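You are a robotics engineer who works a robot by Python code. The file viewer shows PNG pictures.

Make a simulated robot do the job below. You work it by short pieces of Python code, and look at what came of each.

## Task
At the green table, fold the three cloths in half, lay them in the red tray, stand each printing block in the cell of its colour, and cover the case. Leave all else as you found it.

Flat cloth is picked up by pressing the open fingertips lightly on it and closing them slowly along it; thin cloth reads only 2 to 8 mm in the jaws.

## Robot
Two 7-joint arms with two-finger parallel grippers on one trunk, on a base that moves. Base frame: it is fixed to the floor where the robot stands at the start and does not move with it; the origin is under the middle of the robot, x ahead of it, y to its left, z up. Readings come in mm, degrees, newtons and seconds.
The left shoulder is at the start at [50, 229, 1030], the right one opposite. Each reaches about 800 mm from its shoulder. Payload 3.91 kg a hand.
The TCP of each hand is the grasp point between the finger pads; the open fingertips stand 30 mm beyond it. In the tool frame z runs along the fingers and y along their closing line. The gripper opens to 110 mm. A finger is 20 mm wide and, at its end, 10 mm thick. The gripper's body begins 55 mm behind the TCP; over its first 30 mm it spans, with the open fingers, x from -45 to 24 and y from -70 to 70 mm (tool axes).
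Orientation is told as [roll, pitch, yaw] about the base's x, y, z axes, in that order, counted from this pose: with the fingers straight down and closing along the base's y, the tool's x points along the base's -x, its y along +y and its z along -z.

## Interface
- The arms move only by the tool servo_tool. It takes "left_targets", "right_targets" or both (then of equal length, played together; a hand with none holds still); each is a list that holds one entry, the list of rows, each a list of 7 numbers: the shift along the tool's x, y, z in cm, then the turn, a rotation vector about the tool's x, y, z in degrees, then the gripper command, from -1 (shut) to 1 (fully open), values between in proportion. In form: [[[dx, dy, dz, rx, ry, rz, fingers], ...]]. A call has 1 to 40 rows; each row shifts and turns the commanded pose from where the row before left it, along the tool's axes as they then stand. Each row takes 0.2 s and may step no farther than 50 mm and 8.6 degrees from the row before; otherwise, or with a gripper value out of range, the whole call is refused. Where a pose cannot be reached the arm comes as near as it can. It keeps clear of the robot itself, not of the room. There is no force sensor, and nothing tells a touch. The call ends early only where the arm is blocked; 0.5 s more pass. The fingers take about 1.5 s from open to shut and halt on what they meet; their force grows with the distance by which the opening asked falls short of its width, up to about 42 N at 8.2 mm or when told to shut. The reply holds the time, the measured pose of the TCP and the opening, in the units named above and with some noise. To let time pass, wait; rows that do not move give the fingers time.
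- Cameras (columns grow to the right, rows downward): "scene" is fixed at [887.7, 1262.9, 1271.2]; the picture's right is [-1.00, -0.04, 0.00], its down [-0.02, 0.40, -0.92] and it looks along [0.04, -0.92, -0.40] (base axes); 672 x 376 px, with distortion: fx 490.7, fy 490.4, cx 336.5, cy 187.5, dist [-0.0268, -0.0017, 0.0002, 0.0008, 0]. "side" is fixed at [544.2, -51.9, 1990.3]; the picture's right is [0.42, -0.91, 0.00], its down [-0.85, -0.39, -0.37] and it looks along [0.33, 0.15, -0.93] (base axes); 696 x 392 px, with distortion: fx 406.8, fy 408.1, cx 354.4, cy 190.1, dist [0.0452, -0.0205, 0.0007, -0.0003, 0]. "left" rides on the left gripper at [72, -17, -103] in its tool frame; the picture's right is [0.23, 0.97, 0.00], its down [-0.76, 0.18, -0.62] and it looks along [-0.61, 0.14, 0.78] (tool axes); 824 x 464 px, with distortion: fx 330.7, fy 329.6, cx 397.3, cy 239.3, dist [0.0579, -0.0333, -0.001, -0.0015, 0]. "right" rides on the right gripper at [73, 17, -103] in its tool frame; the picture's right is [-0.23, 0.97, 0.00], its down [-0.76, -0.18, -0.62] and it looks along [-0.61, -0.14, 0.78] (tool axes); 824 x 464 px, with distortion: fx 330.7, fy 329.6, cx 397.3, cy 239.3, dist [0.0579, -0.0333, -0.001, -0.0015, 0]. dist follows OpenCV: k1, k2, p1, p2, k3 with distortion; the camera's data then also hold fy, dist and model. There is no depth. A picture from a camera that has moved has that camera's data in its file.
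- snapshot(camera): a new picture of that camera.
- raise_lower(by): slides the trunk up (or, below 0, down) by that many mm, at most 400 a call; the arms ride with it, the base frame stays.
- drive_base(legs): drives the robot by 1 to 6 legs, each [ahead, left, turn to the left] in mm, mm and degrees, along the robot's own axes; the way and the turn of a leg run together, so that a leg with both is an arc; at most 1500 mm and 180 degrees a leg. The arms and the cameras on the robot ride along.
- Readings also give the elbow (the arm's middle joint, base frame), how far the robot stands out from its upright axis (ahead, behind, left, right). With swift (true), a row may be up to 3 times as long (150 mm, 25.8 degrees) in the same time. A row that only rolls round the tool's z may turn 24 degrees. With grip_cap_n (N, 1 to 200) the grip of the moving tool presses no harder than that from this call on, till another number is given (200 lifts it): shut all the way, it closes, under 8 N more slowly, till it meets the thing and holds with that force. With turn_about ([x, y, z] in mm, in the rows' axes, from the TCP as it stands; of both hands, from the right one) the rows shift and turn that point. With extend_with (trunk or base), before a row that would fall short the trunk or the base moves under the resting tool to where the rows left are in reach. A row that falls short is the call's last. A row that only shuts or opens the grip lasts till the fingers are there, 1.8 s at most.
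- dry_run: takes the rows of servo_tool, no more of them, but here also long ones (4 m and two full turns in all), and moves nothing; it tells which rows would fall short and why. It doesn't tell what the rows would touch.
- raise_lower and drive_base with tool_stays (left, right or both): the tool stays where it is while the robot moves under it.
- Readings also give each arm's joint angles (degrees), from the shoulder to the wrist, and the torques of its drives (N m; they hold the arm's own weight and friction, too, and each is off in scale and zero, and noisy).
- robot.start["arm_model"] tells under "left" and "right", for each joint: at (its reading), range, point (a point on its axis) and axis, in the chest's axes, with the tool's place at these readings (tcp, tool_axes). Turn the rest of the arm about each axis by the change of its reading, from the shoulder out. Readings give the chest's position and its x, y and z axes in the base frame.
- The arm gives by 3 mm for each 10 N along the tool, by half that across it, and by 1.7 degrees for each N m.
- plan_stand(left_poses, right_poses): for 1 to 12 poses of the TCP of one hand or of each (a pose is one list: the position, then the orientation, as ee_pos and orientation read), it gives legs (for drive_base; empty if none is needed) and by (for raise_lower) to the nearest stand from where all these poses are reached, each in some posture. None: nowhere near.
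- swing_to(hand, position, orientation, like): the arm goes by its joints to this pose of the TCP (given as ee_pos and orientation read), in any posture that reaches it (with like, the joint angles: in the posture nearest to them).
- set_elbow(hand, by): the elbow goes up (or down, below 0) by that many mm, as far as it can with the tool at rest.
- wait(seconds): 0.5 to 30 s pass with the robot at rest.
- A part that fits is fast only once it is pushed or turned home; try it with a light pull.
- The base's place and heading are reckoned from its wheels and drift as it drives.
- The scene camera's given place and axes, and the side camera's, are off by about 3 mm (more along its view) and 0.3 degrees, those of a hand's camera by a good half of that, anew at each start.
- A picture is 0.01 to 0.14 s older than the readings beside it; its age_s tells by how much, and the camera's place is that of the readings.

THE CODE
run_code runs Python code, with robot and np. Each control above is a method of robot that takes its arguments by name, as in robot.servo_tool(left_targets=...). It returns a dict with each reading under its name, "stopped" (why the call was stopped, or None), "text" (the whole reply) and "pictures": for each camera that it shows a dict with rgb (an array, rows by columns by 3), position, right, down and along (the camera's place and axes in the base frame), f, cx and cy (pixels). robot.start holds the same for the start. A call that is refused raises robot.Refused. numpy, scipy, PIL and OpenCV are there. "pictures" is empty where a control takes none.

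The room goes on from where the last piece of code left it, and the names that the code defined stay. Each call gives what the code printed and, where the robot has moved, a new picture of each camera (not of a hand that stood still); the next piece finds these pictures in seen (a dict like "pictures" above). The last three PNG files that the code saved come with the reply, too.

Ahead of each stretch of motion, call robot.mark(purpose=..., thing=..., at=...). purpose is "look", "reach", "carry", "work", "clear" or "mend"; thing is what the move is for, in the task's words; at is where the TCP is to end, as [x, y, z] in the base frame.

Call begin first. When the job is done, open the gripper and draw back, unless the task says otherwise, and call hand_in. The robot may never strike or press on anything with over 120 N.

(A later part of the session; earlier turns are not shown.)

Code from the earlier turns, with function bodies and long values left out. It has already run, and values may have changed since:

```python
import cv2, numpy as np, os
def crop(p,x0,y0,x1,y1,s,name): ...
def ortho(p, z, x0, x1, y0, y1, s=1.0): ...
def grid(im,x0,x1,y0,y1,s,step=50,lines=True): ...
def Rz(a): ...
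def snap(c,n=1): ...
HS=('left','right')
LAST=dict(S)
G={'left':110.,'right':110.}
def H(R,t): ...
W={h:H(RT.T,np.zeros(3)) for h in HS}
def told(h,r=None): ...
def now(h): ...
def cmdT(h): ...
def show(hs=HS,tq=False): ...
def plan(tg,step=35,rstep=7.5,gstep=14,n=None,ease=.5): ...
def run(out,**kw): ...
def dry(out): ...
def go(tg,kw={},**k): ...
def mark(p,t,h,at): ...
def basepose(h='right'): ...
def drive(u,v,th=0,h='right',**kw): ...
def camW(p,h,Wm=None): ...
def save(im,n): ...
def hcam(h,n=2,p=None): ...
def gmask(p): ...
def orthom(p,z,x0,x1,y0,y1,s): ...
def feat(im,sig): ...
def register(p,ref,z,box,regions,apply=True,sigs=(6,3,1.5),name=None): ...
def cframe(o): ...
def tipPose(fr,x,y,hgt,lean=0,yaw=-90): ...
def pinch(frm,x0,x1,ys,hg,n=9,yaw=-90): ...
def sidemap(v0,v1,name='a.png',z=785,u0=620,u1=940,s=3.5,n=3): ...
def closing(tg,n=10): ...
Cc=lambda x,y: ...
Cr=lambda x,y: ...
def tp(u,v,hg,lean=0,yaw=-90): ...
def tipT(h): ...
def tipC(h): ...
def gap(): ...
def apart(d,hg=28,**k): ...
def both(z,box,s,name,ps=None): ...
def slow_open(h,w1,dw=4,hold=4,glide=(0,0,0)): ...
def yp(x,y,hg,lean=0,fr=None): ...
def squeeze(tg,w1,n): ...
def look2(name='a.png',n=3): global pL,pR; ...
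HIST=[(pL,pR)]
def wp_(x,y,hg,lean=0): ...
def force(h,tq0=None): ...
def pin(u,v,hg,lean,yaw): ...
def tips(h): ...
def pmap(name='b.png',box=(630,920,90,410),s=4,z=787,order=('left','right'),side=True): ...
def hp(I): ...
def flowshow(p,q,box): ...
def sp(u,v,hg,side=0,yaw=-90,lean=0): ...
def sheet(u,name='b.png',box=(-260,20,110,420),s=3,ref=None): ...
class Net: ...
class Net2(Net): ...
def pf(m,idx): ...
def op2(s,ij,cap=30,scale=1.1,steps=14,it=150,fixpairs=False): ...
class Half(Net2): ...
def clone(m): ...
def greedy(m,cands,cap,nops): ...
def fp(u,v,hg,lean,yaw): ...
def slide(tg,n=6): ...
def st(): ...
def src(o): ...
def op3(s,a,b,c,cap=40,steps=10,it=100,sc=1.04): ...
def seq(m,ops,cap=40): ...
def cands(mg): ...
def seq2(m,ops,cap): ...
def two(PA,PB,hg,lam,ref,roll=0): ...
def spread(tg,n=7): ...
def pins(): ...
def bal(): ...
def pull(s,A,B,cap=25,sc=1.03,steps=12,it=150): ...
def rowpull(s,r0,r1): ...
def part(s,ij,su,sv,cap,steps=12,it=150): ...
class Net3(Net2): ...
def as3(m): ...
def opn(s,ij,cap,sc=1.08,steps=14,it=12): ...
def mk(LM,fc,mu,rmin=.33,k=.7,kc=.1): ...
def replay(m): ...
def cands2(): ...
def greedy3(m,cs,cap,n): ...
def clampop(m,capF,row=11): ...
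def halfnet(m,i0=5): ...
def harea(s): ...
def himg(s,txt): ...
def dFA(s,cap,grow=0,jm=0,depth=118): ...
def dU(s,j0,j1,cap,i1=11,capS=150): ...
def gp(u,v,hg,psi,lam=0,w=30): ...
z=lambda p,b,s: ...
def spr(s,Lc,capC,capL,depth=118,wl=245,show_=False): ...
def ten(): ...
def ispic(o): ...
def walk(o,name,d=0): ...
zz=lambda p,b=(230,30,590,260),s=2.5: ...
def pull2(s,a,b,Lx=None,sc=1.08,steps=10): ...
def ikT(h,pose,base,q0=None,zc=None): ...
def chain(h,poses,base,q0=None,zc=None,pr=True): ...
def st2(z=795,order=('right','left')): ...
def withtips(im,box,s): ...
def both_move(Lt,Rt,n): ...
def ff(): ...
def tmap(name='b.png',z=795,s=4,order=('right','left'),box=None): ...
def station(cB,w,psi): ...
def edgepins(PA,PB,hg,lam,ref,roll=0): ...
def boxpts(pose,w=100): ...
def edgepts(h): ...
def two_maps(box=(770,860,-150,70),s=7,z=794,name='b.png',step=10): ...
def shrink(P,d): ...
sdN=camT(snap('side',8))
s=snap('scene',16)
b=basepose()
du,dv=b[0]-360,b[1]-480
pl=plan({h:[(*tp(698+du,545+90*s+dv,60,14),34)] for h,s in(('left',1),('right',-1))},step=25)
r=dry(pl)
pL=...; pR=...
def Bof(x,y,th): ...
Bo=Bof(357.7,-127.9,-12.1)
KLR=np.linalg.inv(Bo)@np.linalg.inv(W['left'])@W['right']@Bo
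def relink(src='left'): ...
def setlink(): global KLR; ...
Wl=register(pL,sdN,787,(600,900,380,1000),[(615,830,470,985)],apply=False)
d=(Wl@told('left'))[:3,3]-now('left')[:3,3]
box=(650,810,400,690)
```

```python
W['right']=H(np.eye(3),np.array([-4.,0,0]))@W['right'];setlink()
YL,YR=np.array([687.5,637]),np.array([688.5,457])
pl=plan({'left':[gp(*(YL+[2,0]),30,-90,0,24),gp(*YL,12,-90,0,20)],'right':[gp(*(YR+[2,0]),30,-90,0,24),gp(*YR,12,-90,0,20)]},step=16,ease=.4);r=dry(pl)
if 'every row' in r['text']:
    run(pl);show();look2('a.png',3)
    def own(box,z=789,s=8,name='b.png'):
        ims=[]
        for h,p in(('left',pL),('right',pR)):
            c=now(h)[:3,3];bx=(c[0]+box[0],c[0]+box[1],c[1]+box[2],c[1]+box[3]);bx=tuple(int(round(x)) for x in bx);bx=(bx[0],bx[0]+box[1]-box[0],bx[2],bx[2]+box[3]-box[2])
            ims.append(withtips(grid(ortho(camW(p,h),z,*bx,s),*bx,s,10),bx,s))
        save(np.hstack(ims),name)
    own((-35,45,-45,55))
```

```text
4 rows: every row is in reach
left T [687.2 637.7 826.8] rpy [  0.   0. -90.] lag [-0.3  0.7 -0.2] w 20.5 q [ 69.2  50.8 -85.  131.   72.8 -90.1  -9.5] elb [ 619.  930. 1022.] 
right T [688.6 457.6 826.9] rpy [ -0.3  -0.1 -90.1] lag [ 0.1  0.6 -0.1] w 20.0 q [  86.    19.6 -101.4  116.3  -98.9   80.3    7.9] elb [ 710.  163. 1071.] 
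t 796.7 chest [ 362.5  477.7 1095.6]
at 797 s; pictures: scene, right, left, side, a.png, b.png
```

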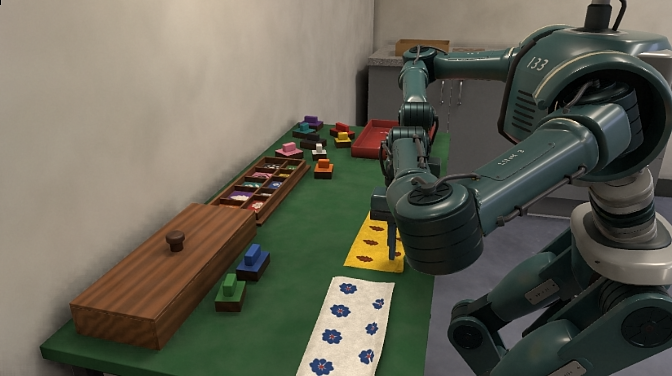

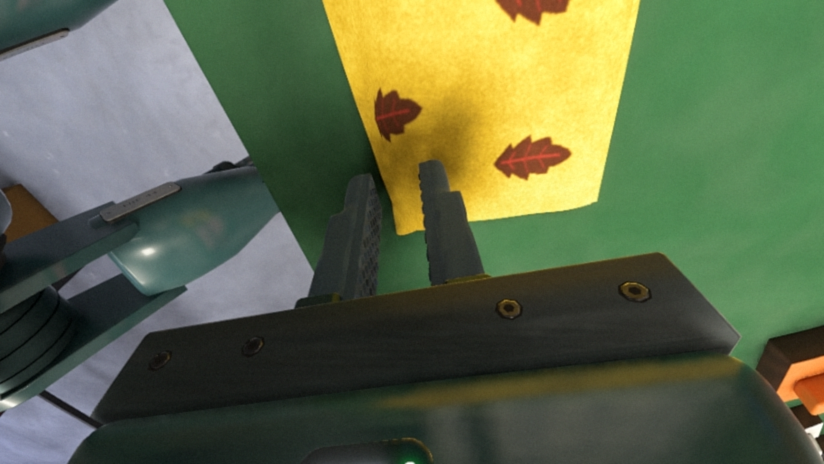

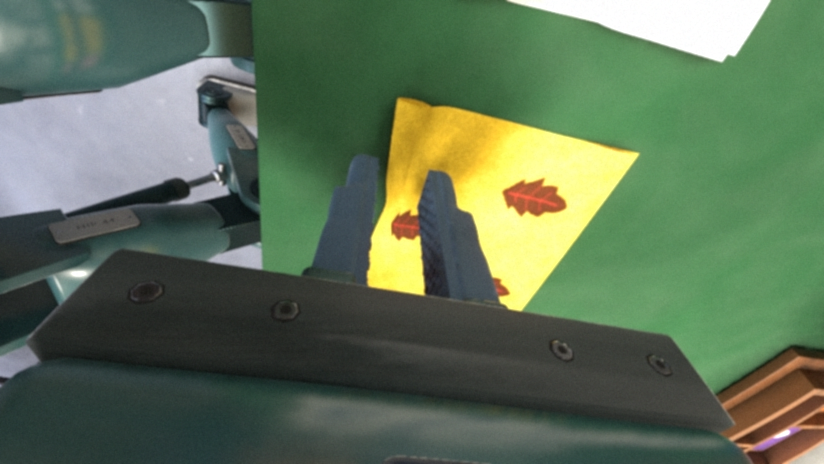

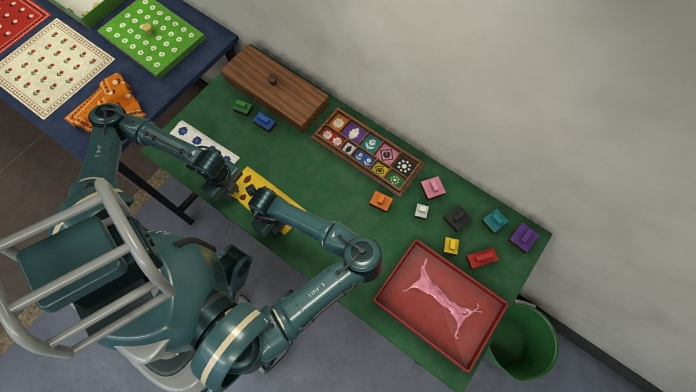

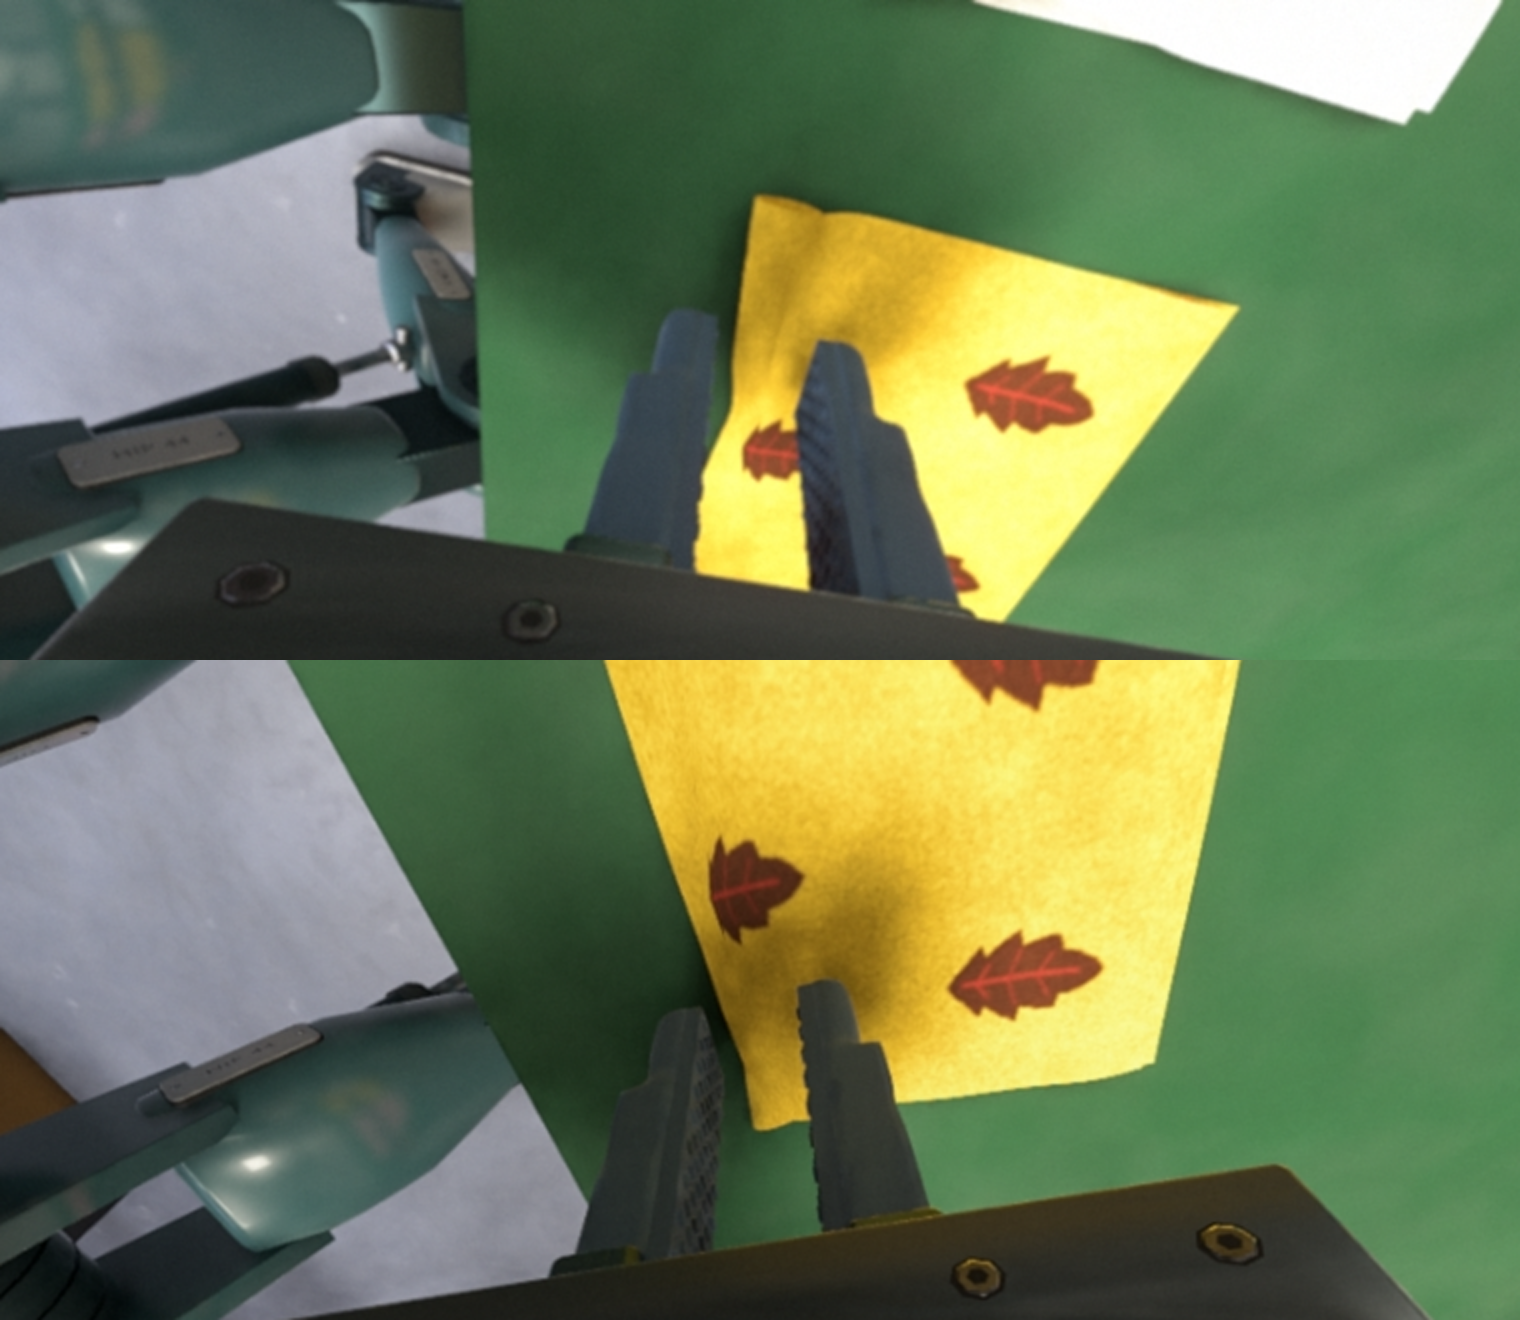

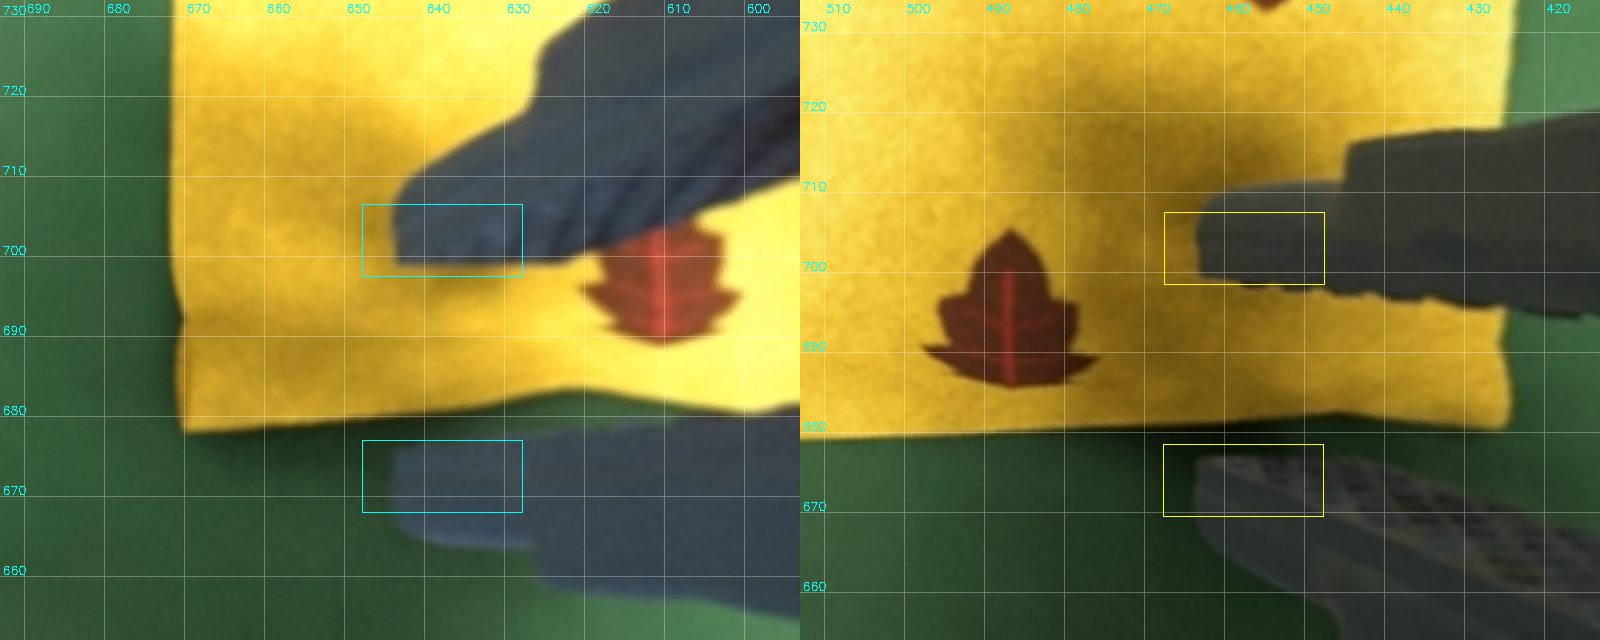

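```python
mark('reach','yellow cloth','left',[693,637,817])
go({'left':[gp(*YL,1.2,-90,0,20)],'right':[gp(*YR,1.7,-90,0,20)]},step=5,ease=.3);show()
closing({'left':gp(YL[0]+7,YL[1],1.4,-90)[:2],'right':gp(YR[0]+7,YR[1],1.9,-90)[:2]},7);show()
look2('a.png',3);own((-35,45,-45,55))
```

```text
left T [686.6 637.6 817.5] rpy [  0.1   0.  -90. ] lag [-0.9  0.6  1.3] w 20.5 q [ 68.   50.7 -85.8 130.5  71.1 -89.2  -9.7] elb [ 618.  930. 1018.] 
right T [688.7 457.5 818.1] rpy [ -0.1  -0.1 -90.1] lag [0.2 0.5 1.4] w 20.0 q [  85.    19.4 -102.3  115.8 -100.2   79.6    7.9] elb [ 710.  164. 1066.] 
t 797.6 chest [ 362.   477.6 1095.8]
left T [693.1 637.2 817.2] rpy [  0.   -0.1 -90. ] lag [-1.4  0.2  0.8] w 1.6 q [ 68.2  50.4 -85.4 129.1  71.6 -89.1 -10.9] elb [ 619.  928. 1018.] 
right T [694.5 457.  818.4] rpy [  0.2   0.  -90.1] lag [-1.  -0.   1.5] w 1.8 q [  85.1   19.6 -102.2  114.9 -100.2   79.5    6.8] elb [ 709.  162. 1066.] 
t 799.3 chest [ 362.   477.5 1095.5]
at 800 s; pictures: scene, right, left, side, a.png, b.png
```

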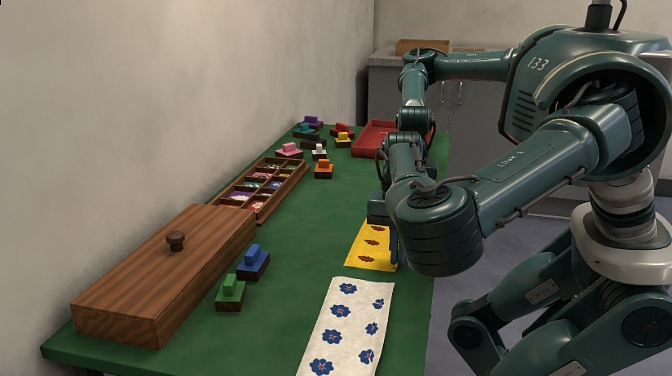

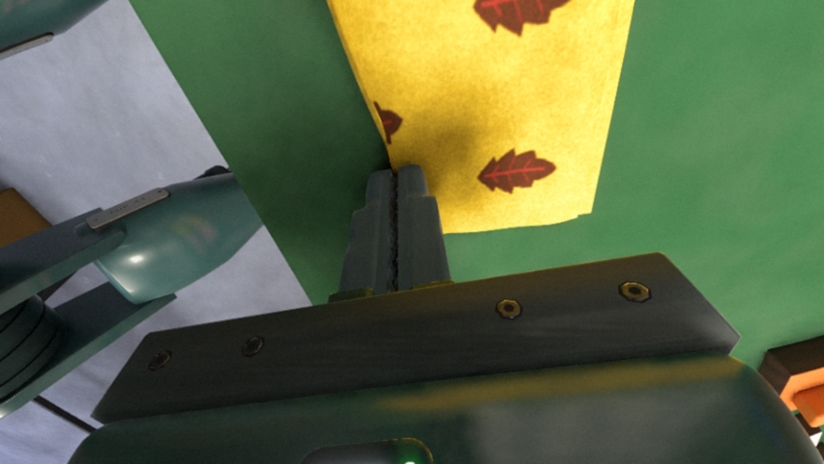

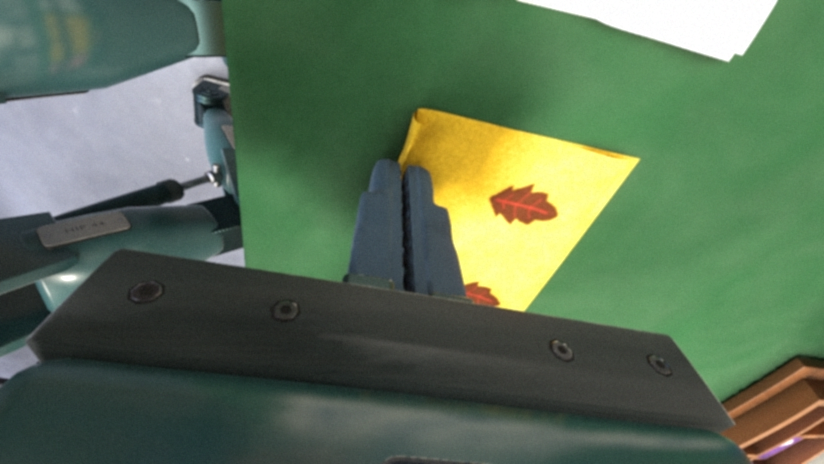

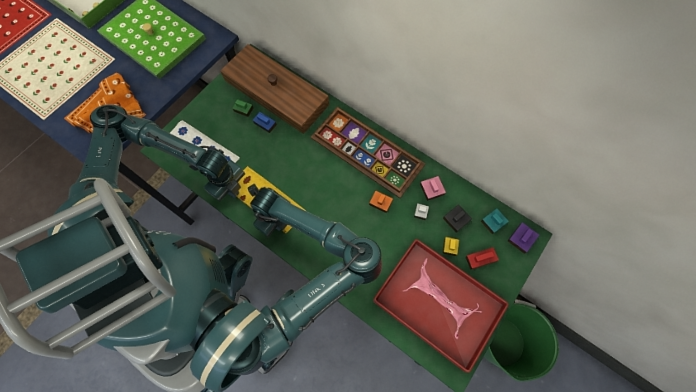

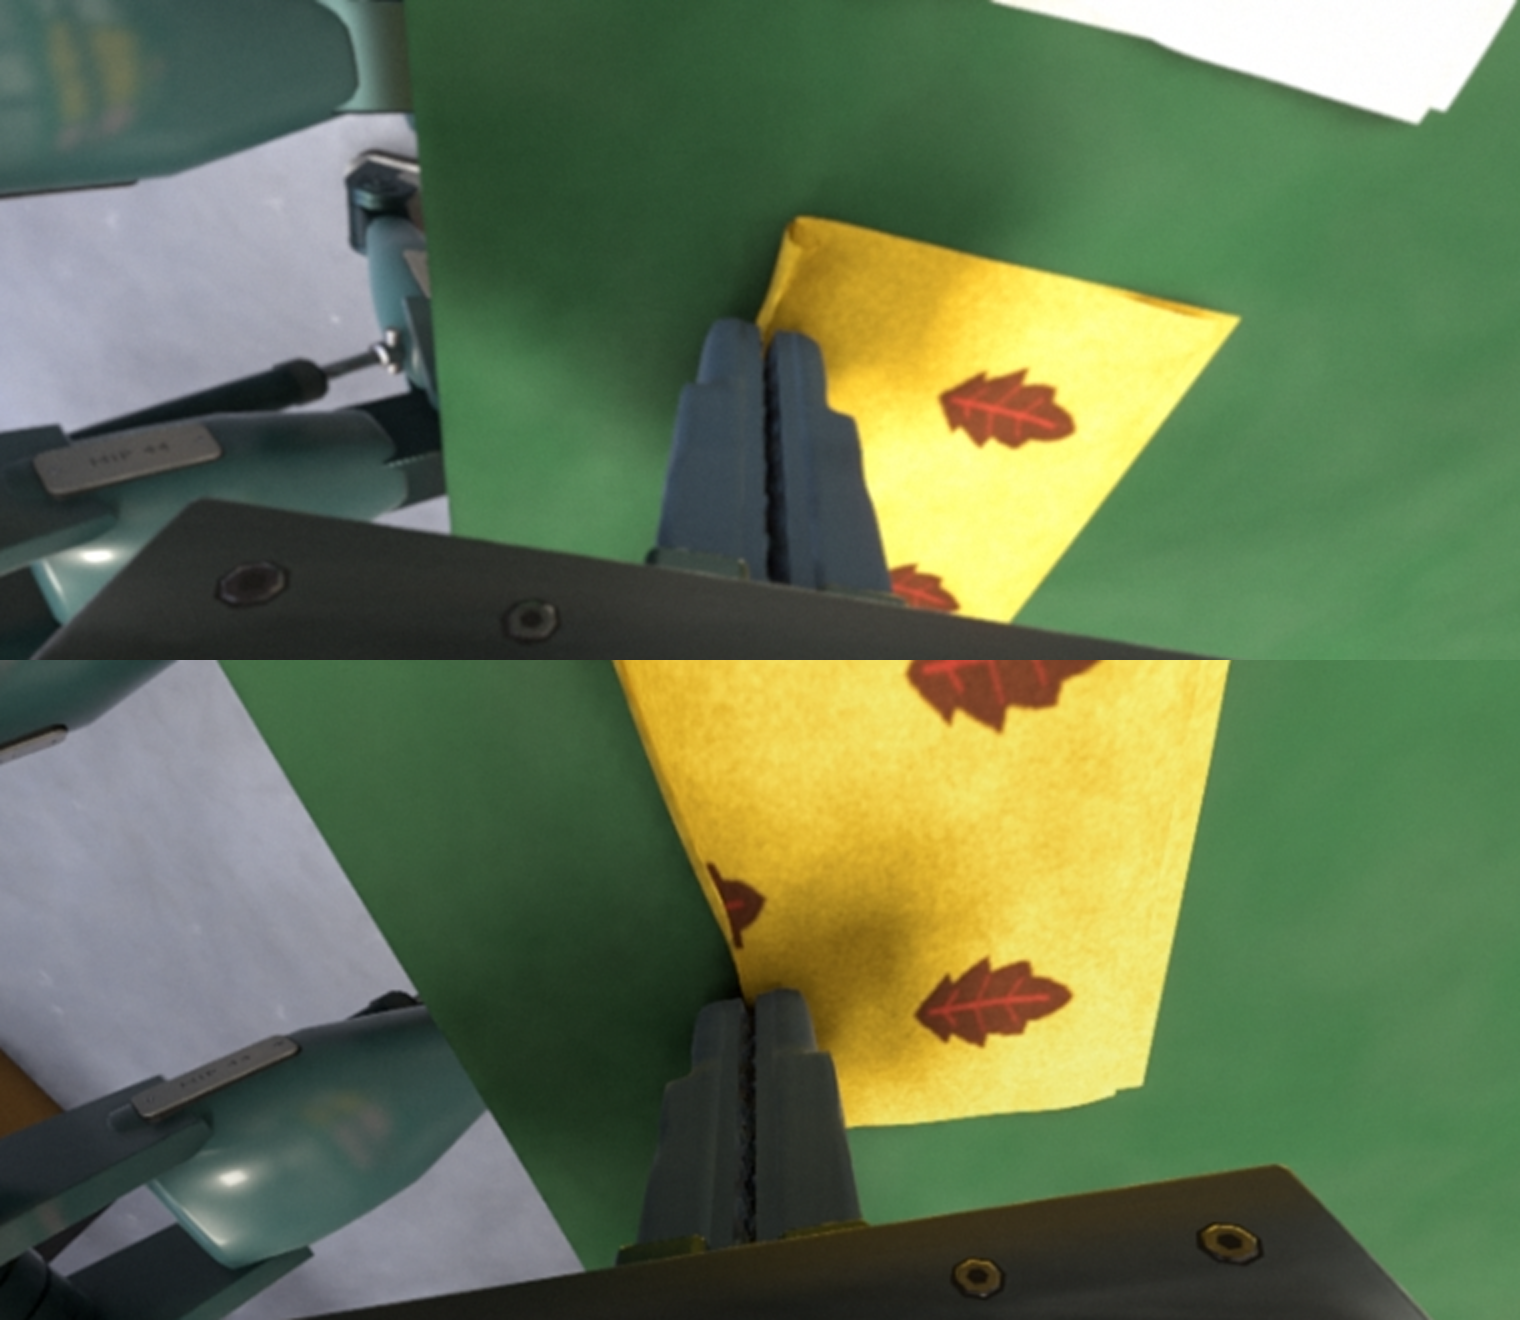

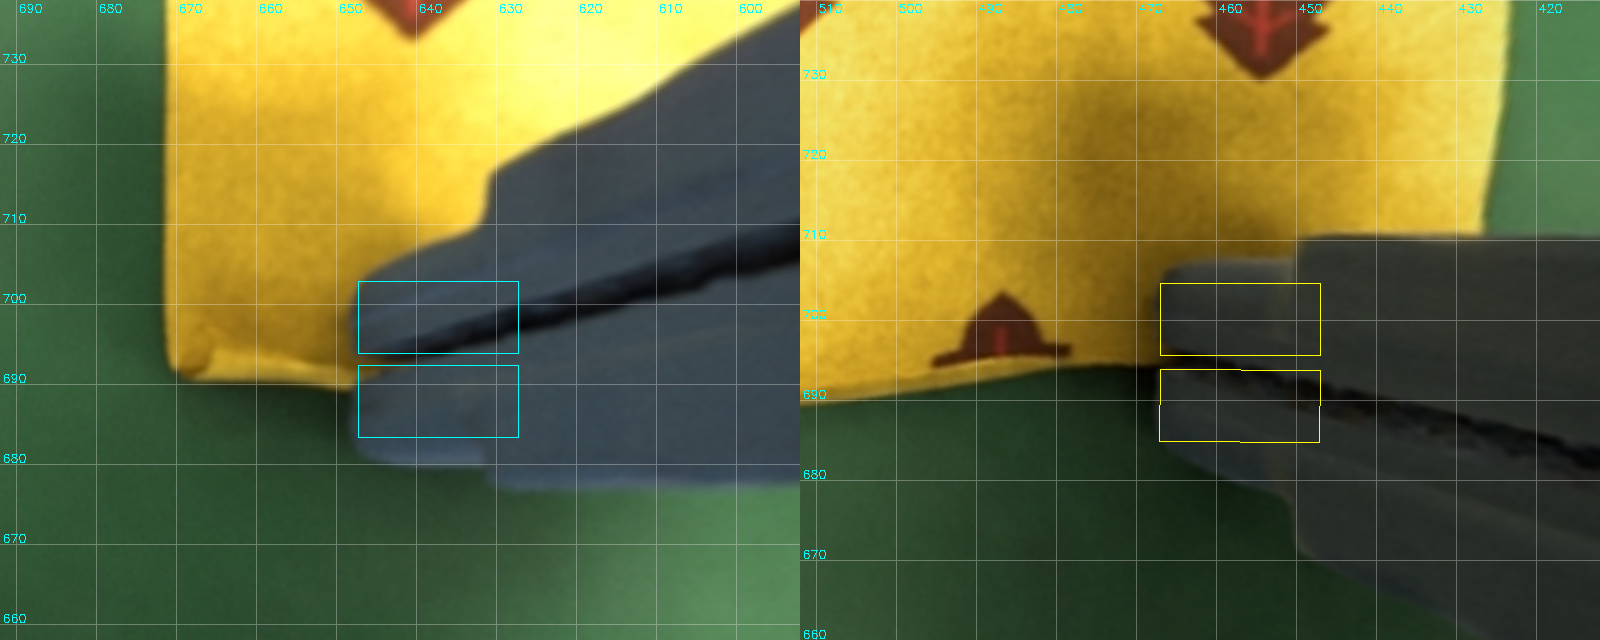

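```python
import inspect
show(['left','right'])
```

```text
left T [693.1 637.2 817.2] rpy [  0.   -0.1 -90. ] lag [-1.4  0.2  0.8] w 1.6 q [ 68.2  50.4 -85.4 129.1  71.6 -89.1 -10.9] elb [ 619.  928. 1018.] 
right T [694.5 457.  818.4] rpy [  0.2   0.  -90.1] lag [-1.  -0.   1.5] w 1.8 q [  85.1   19.6 -102.2  114.9 -100.2   79.5    6.8] elb [ 709.  162. 1066.] 
t 799.3 chest [ 362.   477.5 1095.5]
at 800 s; pictures: none, as the robot has not moved
```

```python
mark('carry','yellow cloth','left',[770,637,785+150+30])
def both_(u,hg,lean,w,vc,half=90,dz=.5):
    return {'left':(*tp(u,vc+half,hg,lean),w),'right':(*tp(u+1,vc-half,hg+dz,lean),w)}
print(tp(694.5,637,1.4),cmdT('left')[:3,3],G)
def seq(rows,vc,half=90):
    o={'left':[],'right':[]}
    for r in rows:
        u,hg,lean,w=r[:4];b=both_(u,hg,lean,w,r[4] if len(r)>4 else vc,r[5] if len(r)>5 else half)
        for h in o:o[h].append(b[h])
    return o
pl=plan(seq([(702,25,0,0),(735,80,0,0),(770,150,0,0)],547),step=20)
r=dry(pl)
```

```text
(array([694.5, 637. , 816.4]), array([[-0.,  1.,  0.],
       [ 1.,  0.,  0.],
       [ 0.,  0., -1.]])) [694.5 637.  816.4] {'left': 0.0, 'right': 0.0}
10 rows: every row is in reach
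at 800 s; pictures: scene, side
```

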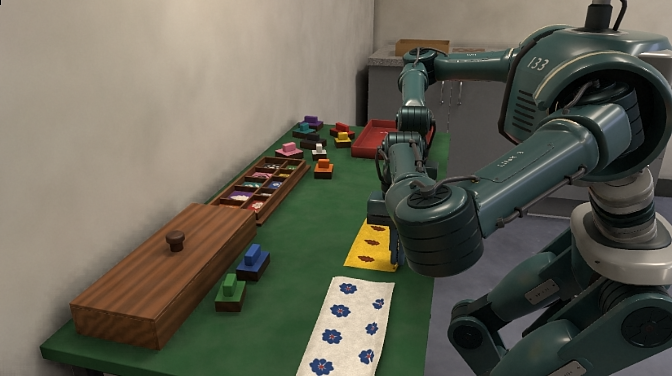

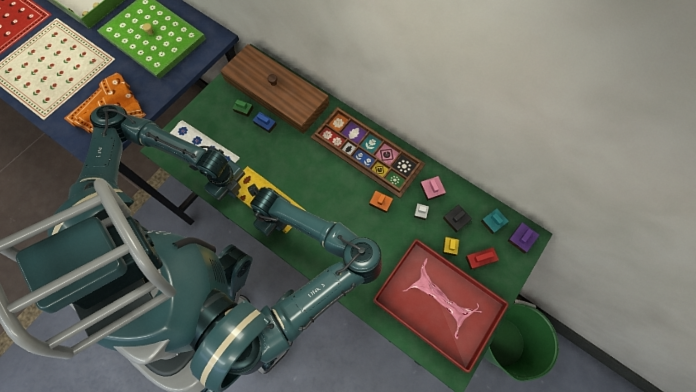

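```python
run(pl);show();ff();look2()
```

```text
left T [770.3 637.3 964.6] rpy [ -0.1  -0.3 -90. ] lag [ 0.3  0.3 -0.4] w 1.6 q [  85.7   44.6  -73.6  114.3   93.  -103.3  -19.5] elb [ 654.  906. 1084.] 
right T [771.2 457.  965.6] rpy [  0.    0.2 -90.1] lag [0.2 0.  0.1] w 1.8 q [ 98.2  19.6 -88.5 100.9 -81.5  92.5  -8.3] elb [ 708.  163. 1139.] 
t 802.9 chest [ 362.7  477.7 1095.6]
FL [-2.9  0.4 -1. ] FR [-2.2  1.6 -0.9] wR 1.8
at 803 s; pictures: scene, right, left, side, a.png
```

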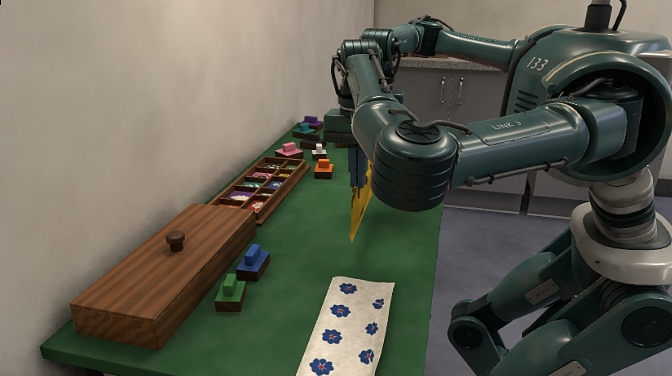

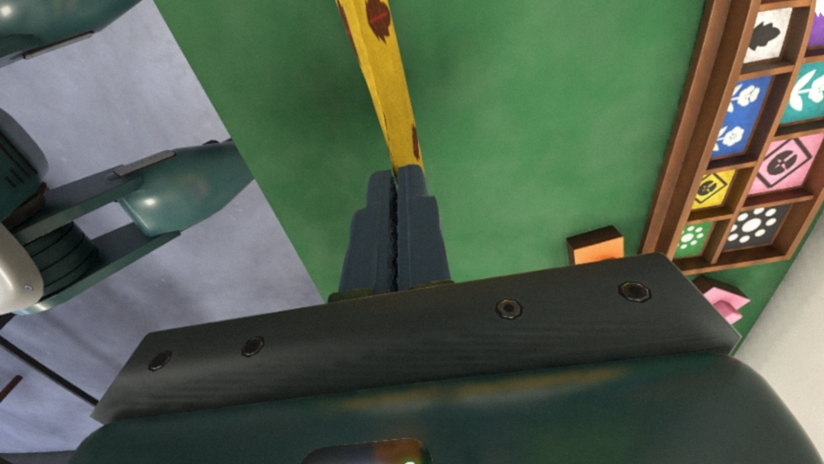

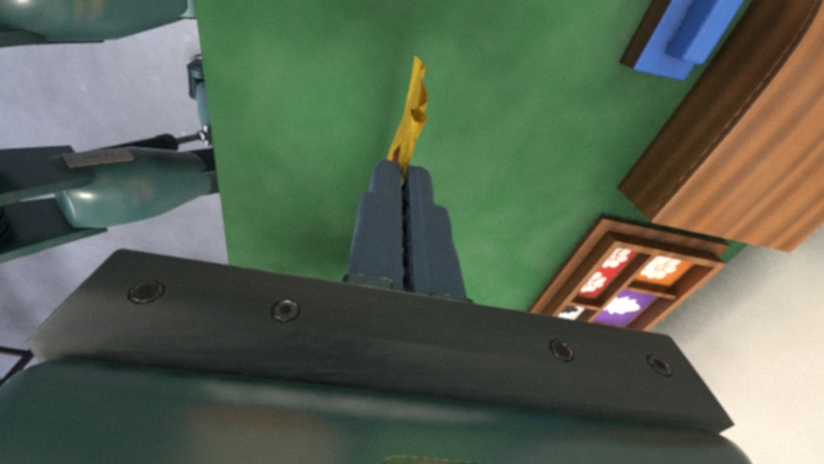

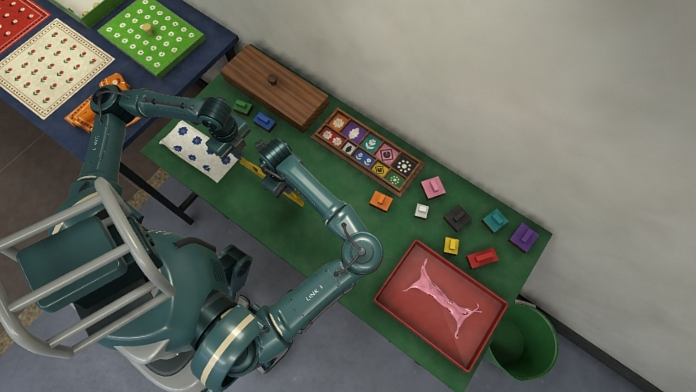

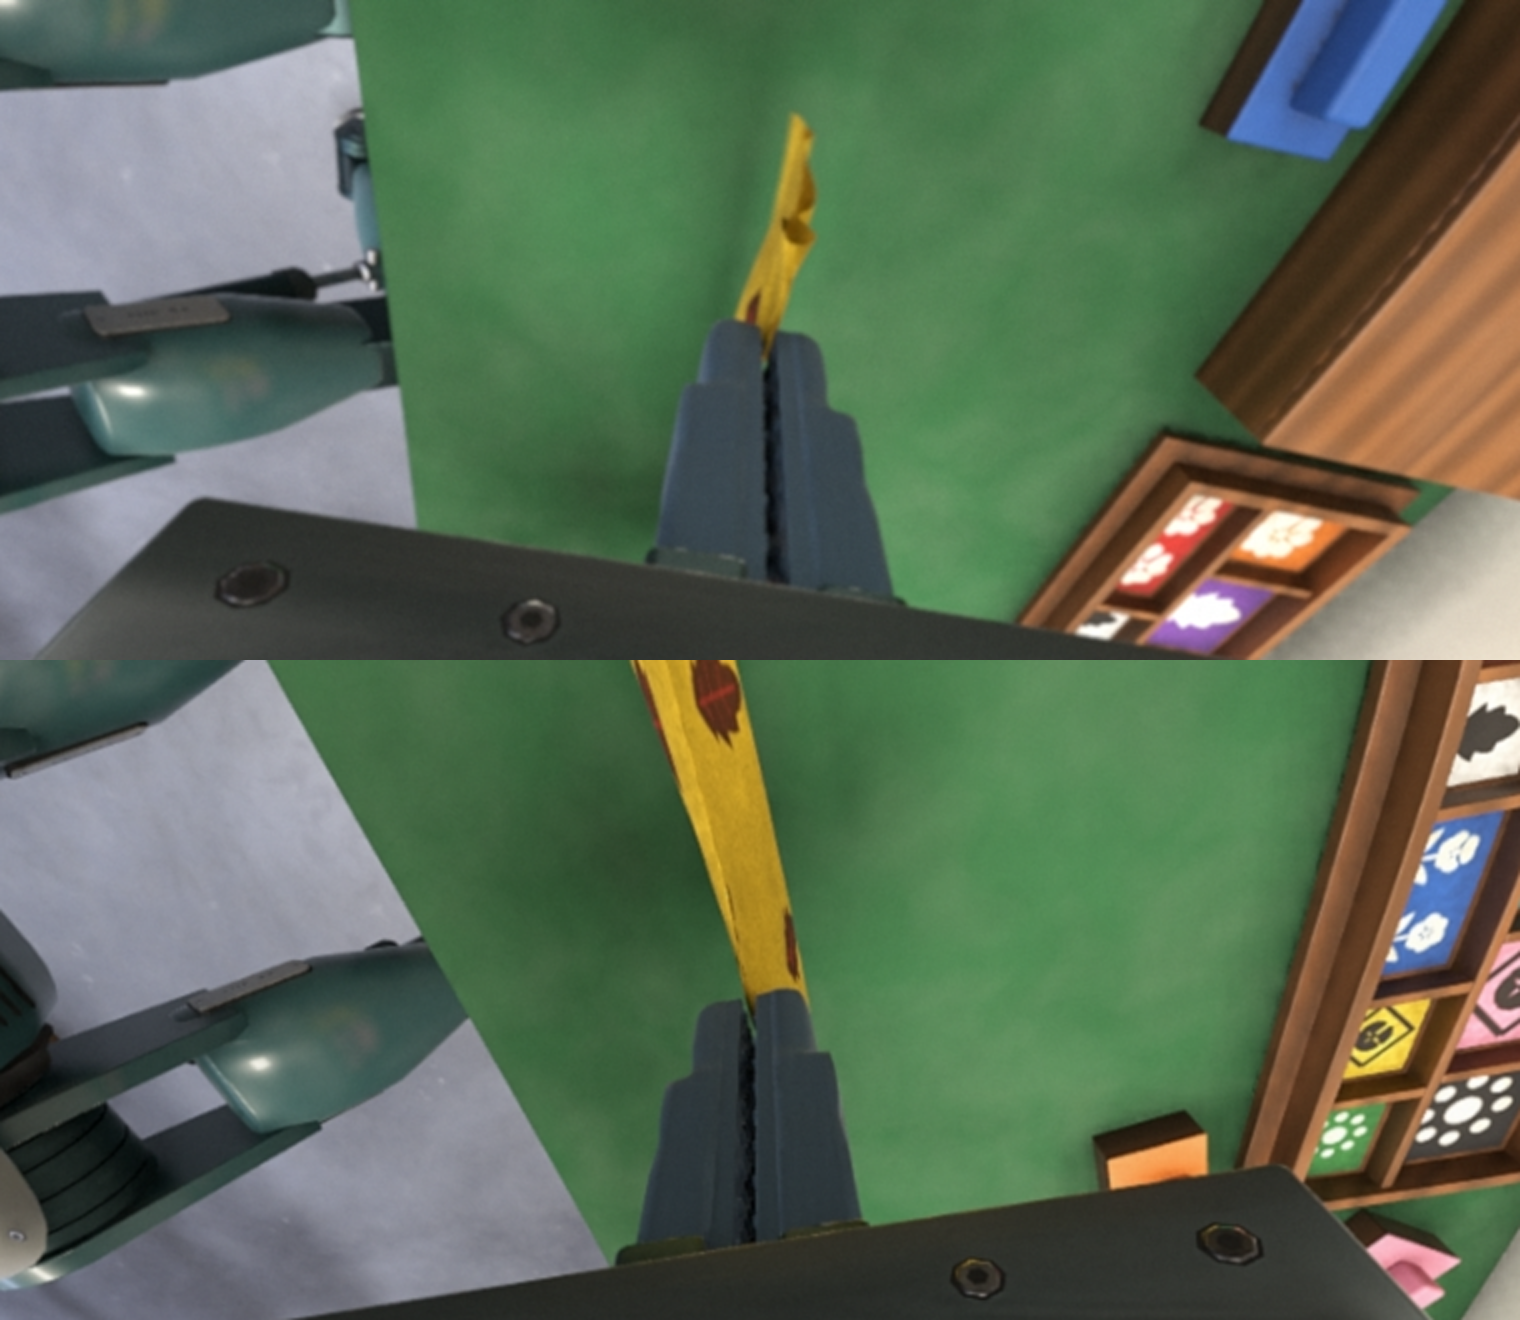

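```python
mark('carry','yellow cloth','left',[770,160,965])
r=drive(360,0,0);relink('left');show();look2()
```

```text
leg [  -2.4 -477.7    0.1] -> [362.7   1.5   0.2]
left T [762.8 163.4 964.7] rpy [  0.   -0.3 -89.7] lag [0. 0. 0.] w 1.6 q [  85.7   44.7  -73.6  114.4   93.  -103.3  -19.4] elb [ 645.  432. 1084.] 
right T [765.1 -16.6 965.4] rpy [ -0.    0.2 -89.9] lag [0. 0. 0.] w 1.8 q [ 98.2  19.5 -88.6 101.  -81.6  92.4  -8.2] elb [ 703. -311. 1139.] 
t 808.1 chest [ 356.4    1.6 1095.7]
at 808 s; pictures: scene, right, left, side, a.png
```

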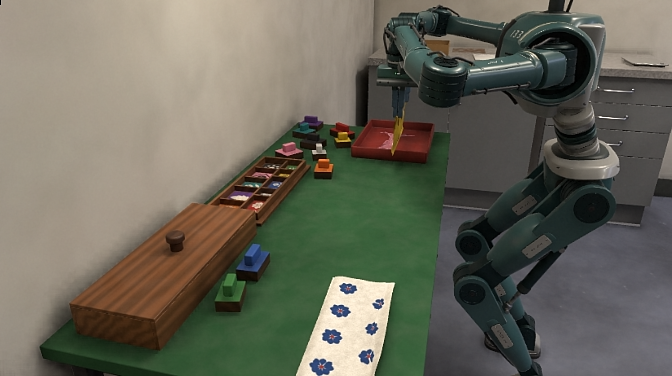

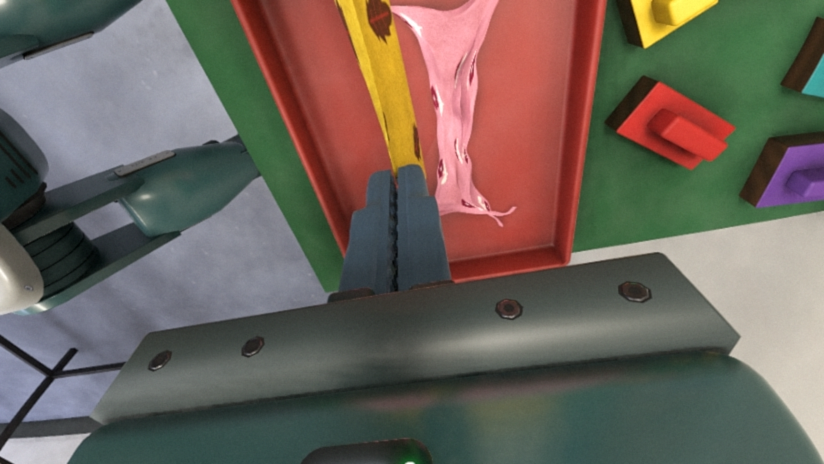

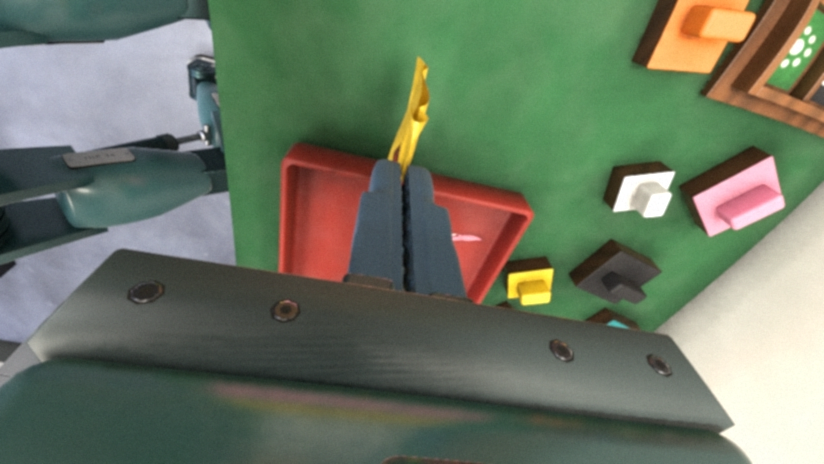

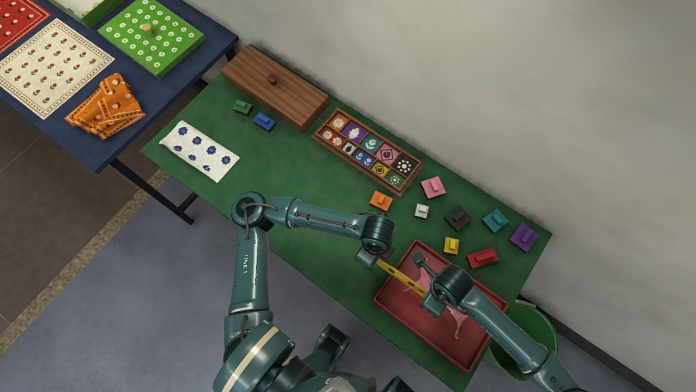

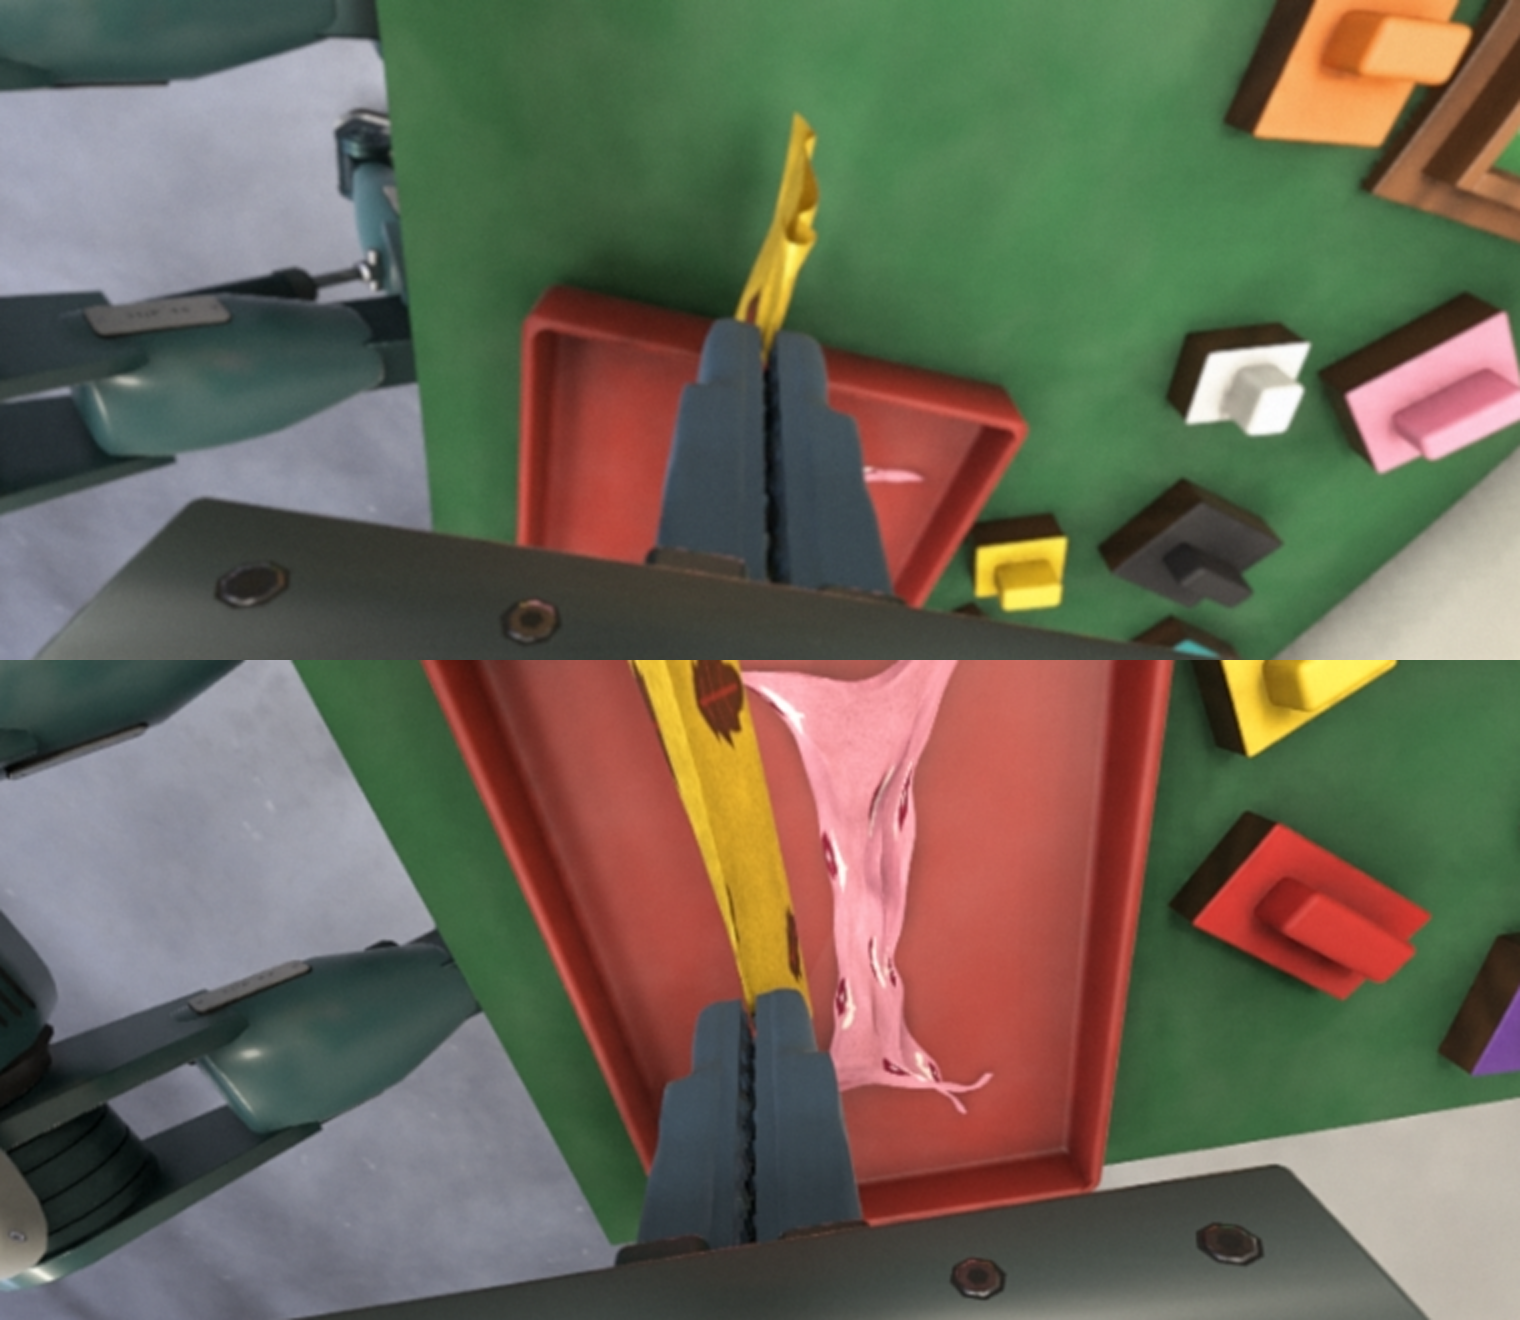

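```python
box=(640,1140,-240,300)
a=grid(ortho(camW(pL,'left'),817,*box,1.7),*box,1.7,50);b=grid(ortho(camW(pR,'right'),817,*box,1.7),*box,1.7,50)
for im in (a,b):
    pass
def rect(im,box,s,u0,u1,v0,v1,c=(255,255,255)):
    im=np.ascontiguousarray(im);cv2.rectangle(im,(int((box[3]-v1)*s),int((box[1]-u1)*s)),(int((box[3]-v0)*s),int((box[1]-u0)*s)),c,1);return im
save(np.hstack([rect(i,box,1.7,677,899,-212,98) for i in(a,b)]),'b.png')
```

```text
at 808 s; pictures: b.png
```

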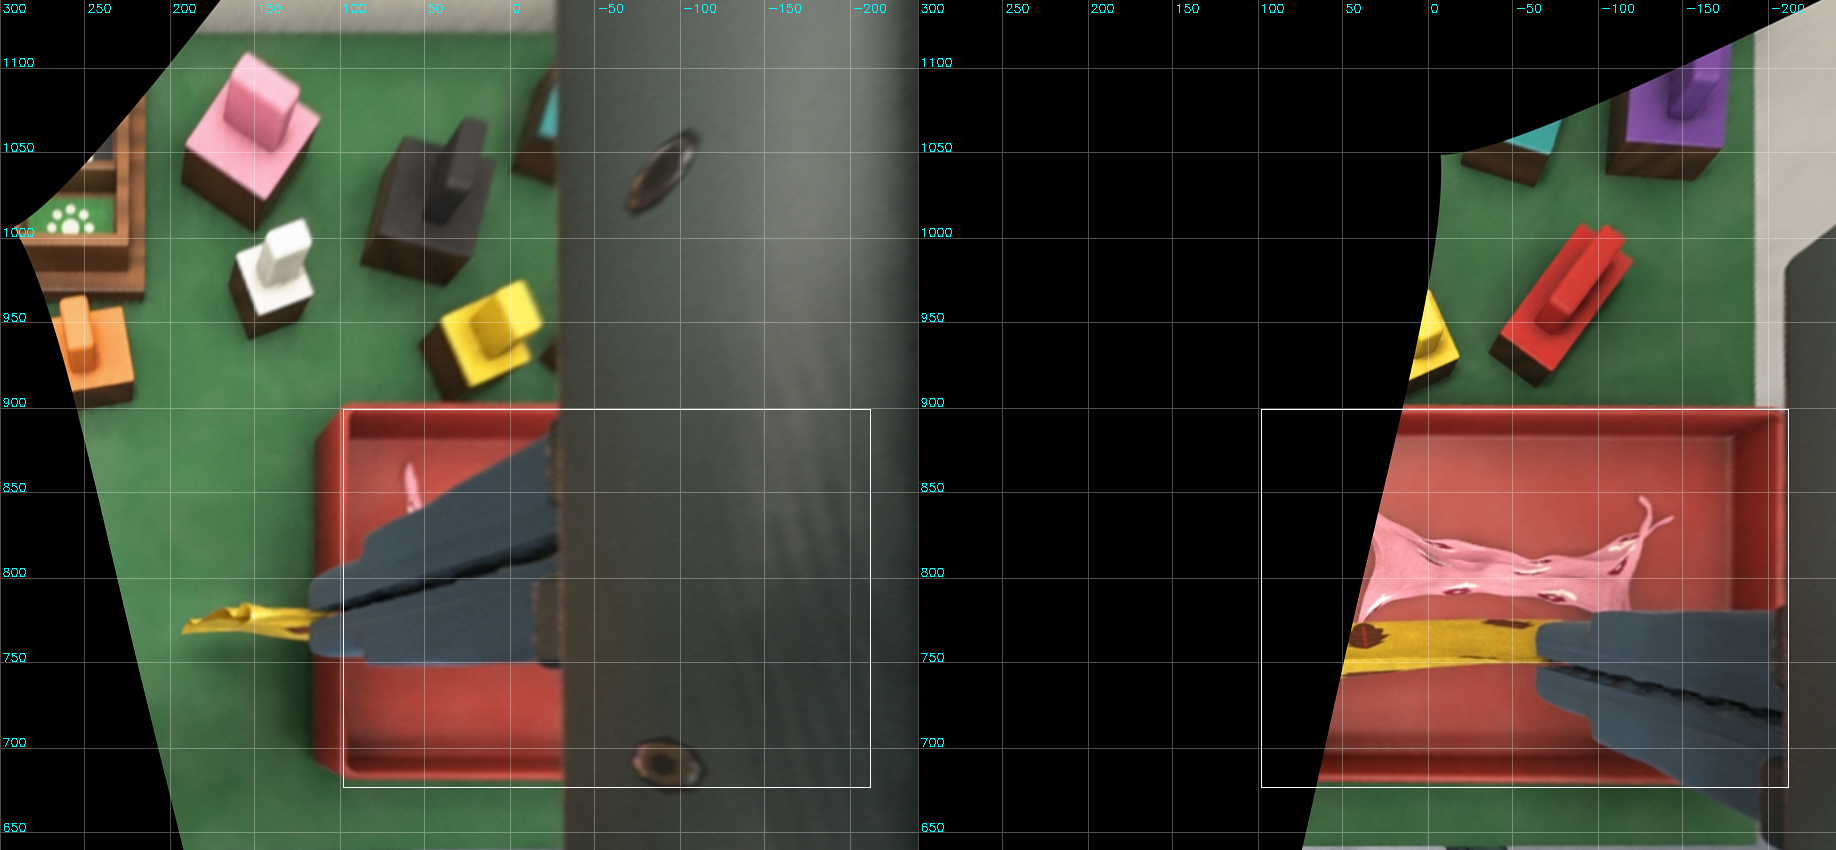

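```python
for h in HS: W[h]=H(np.eye(3),np.array([-3,-3.5,0]))@W[h]
mark('carry','yellow cloth','left',[722,33,830])
rowsY=[(820,150,0,0,10),(858,135,0,0,-52),(858,118,0,0,-57),(843,99,8,0,-57),(783,54,20,0,-57),(738,19,26,0,-57)]
pl=plan(seq(rowsY[:3],-57),step=22);r=dry(pl)
plall=plan(seq(rowsY,-57),step=20);r=dry(plall)
```

```text
10 rows: every row is in reach
20 rows: every row is in reach
at 808 s; pictures: scene, side
```

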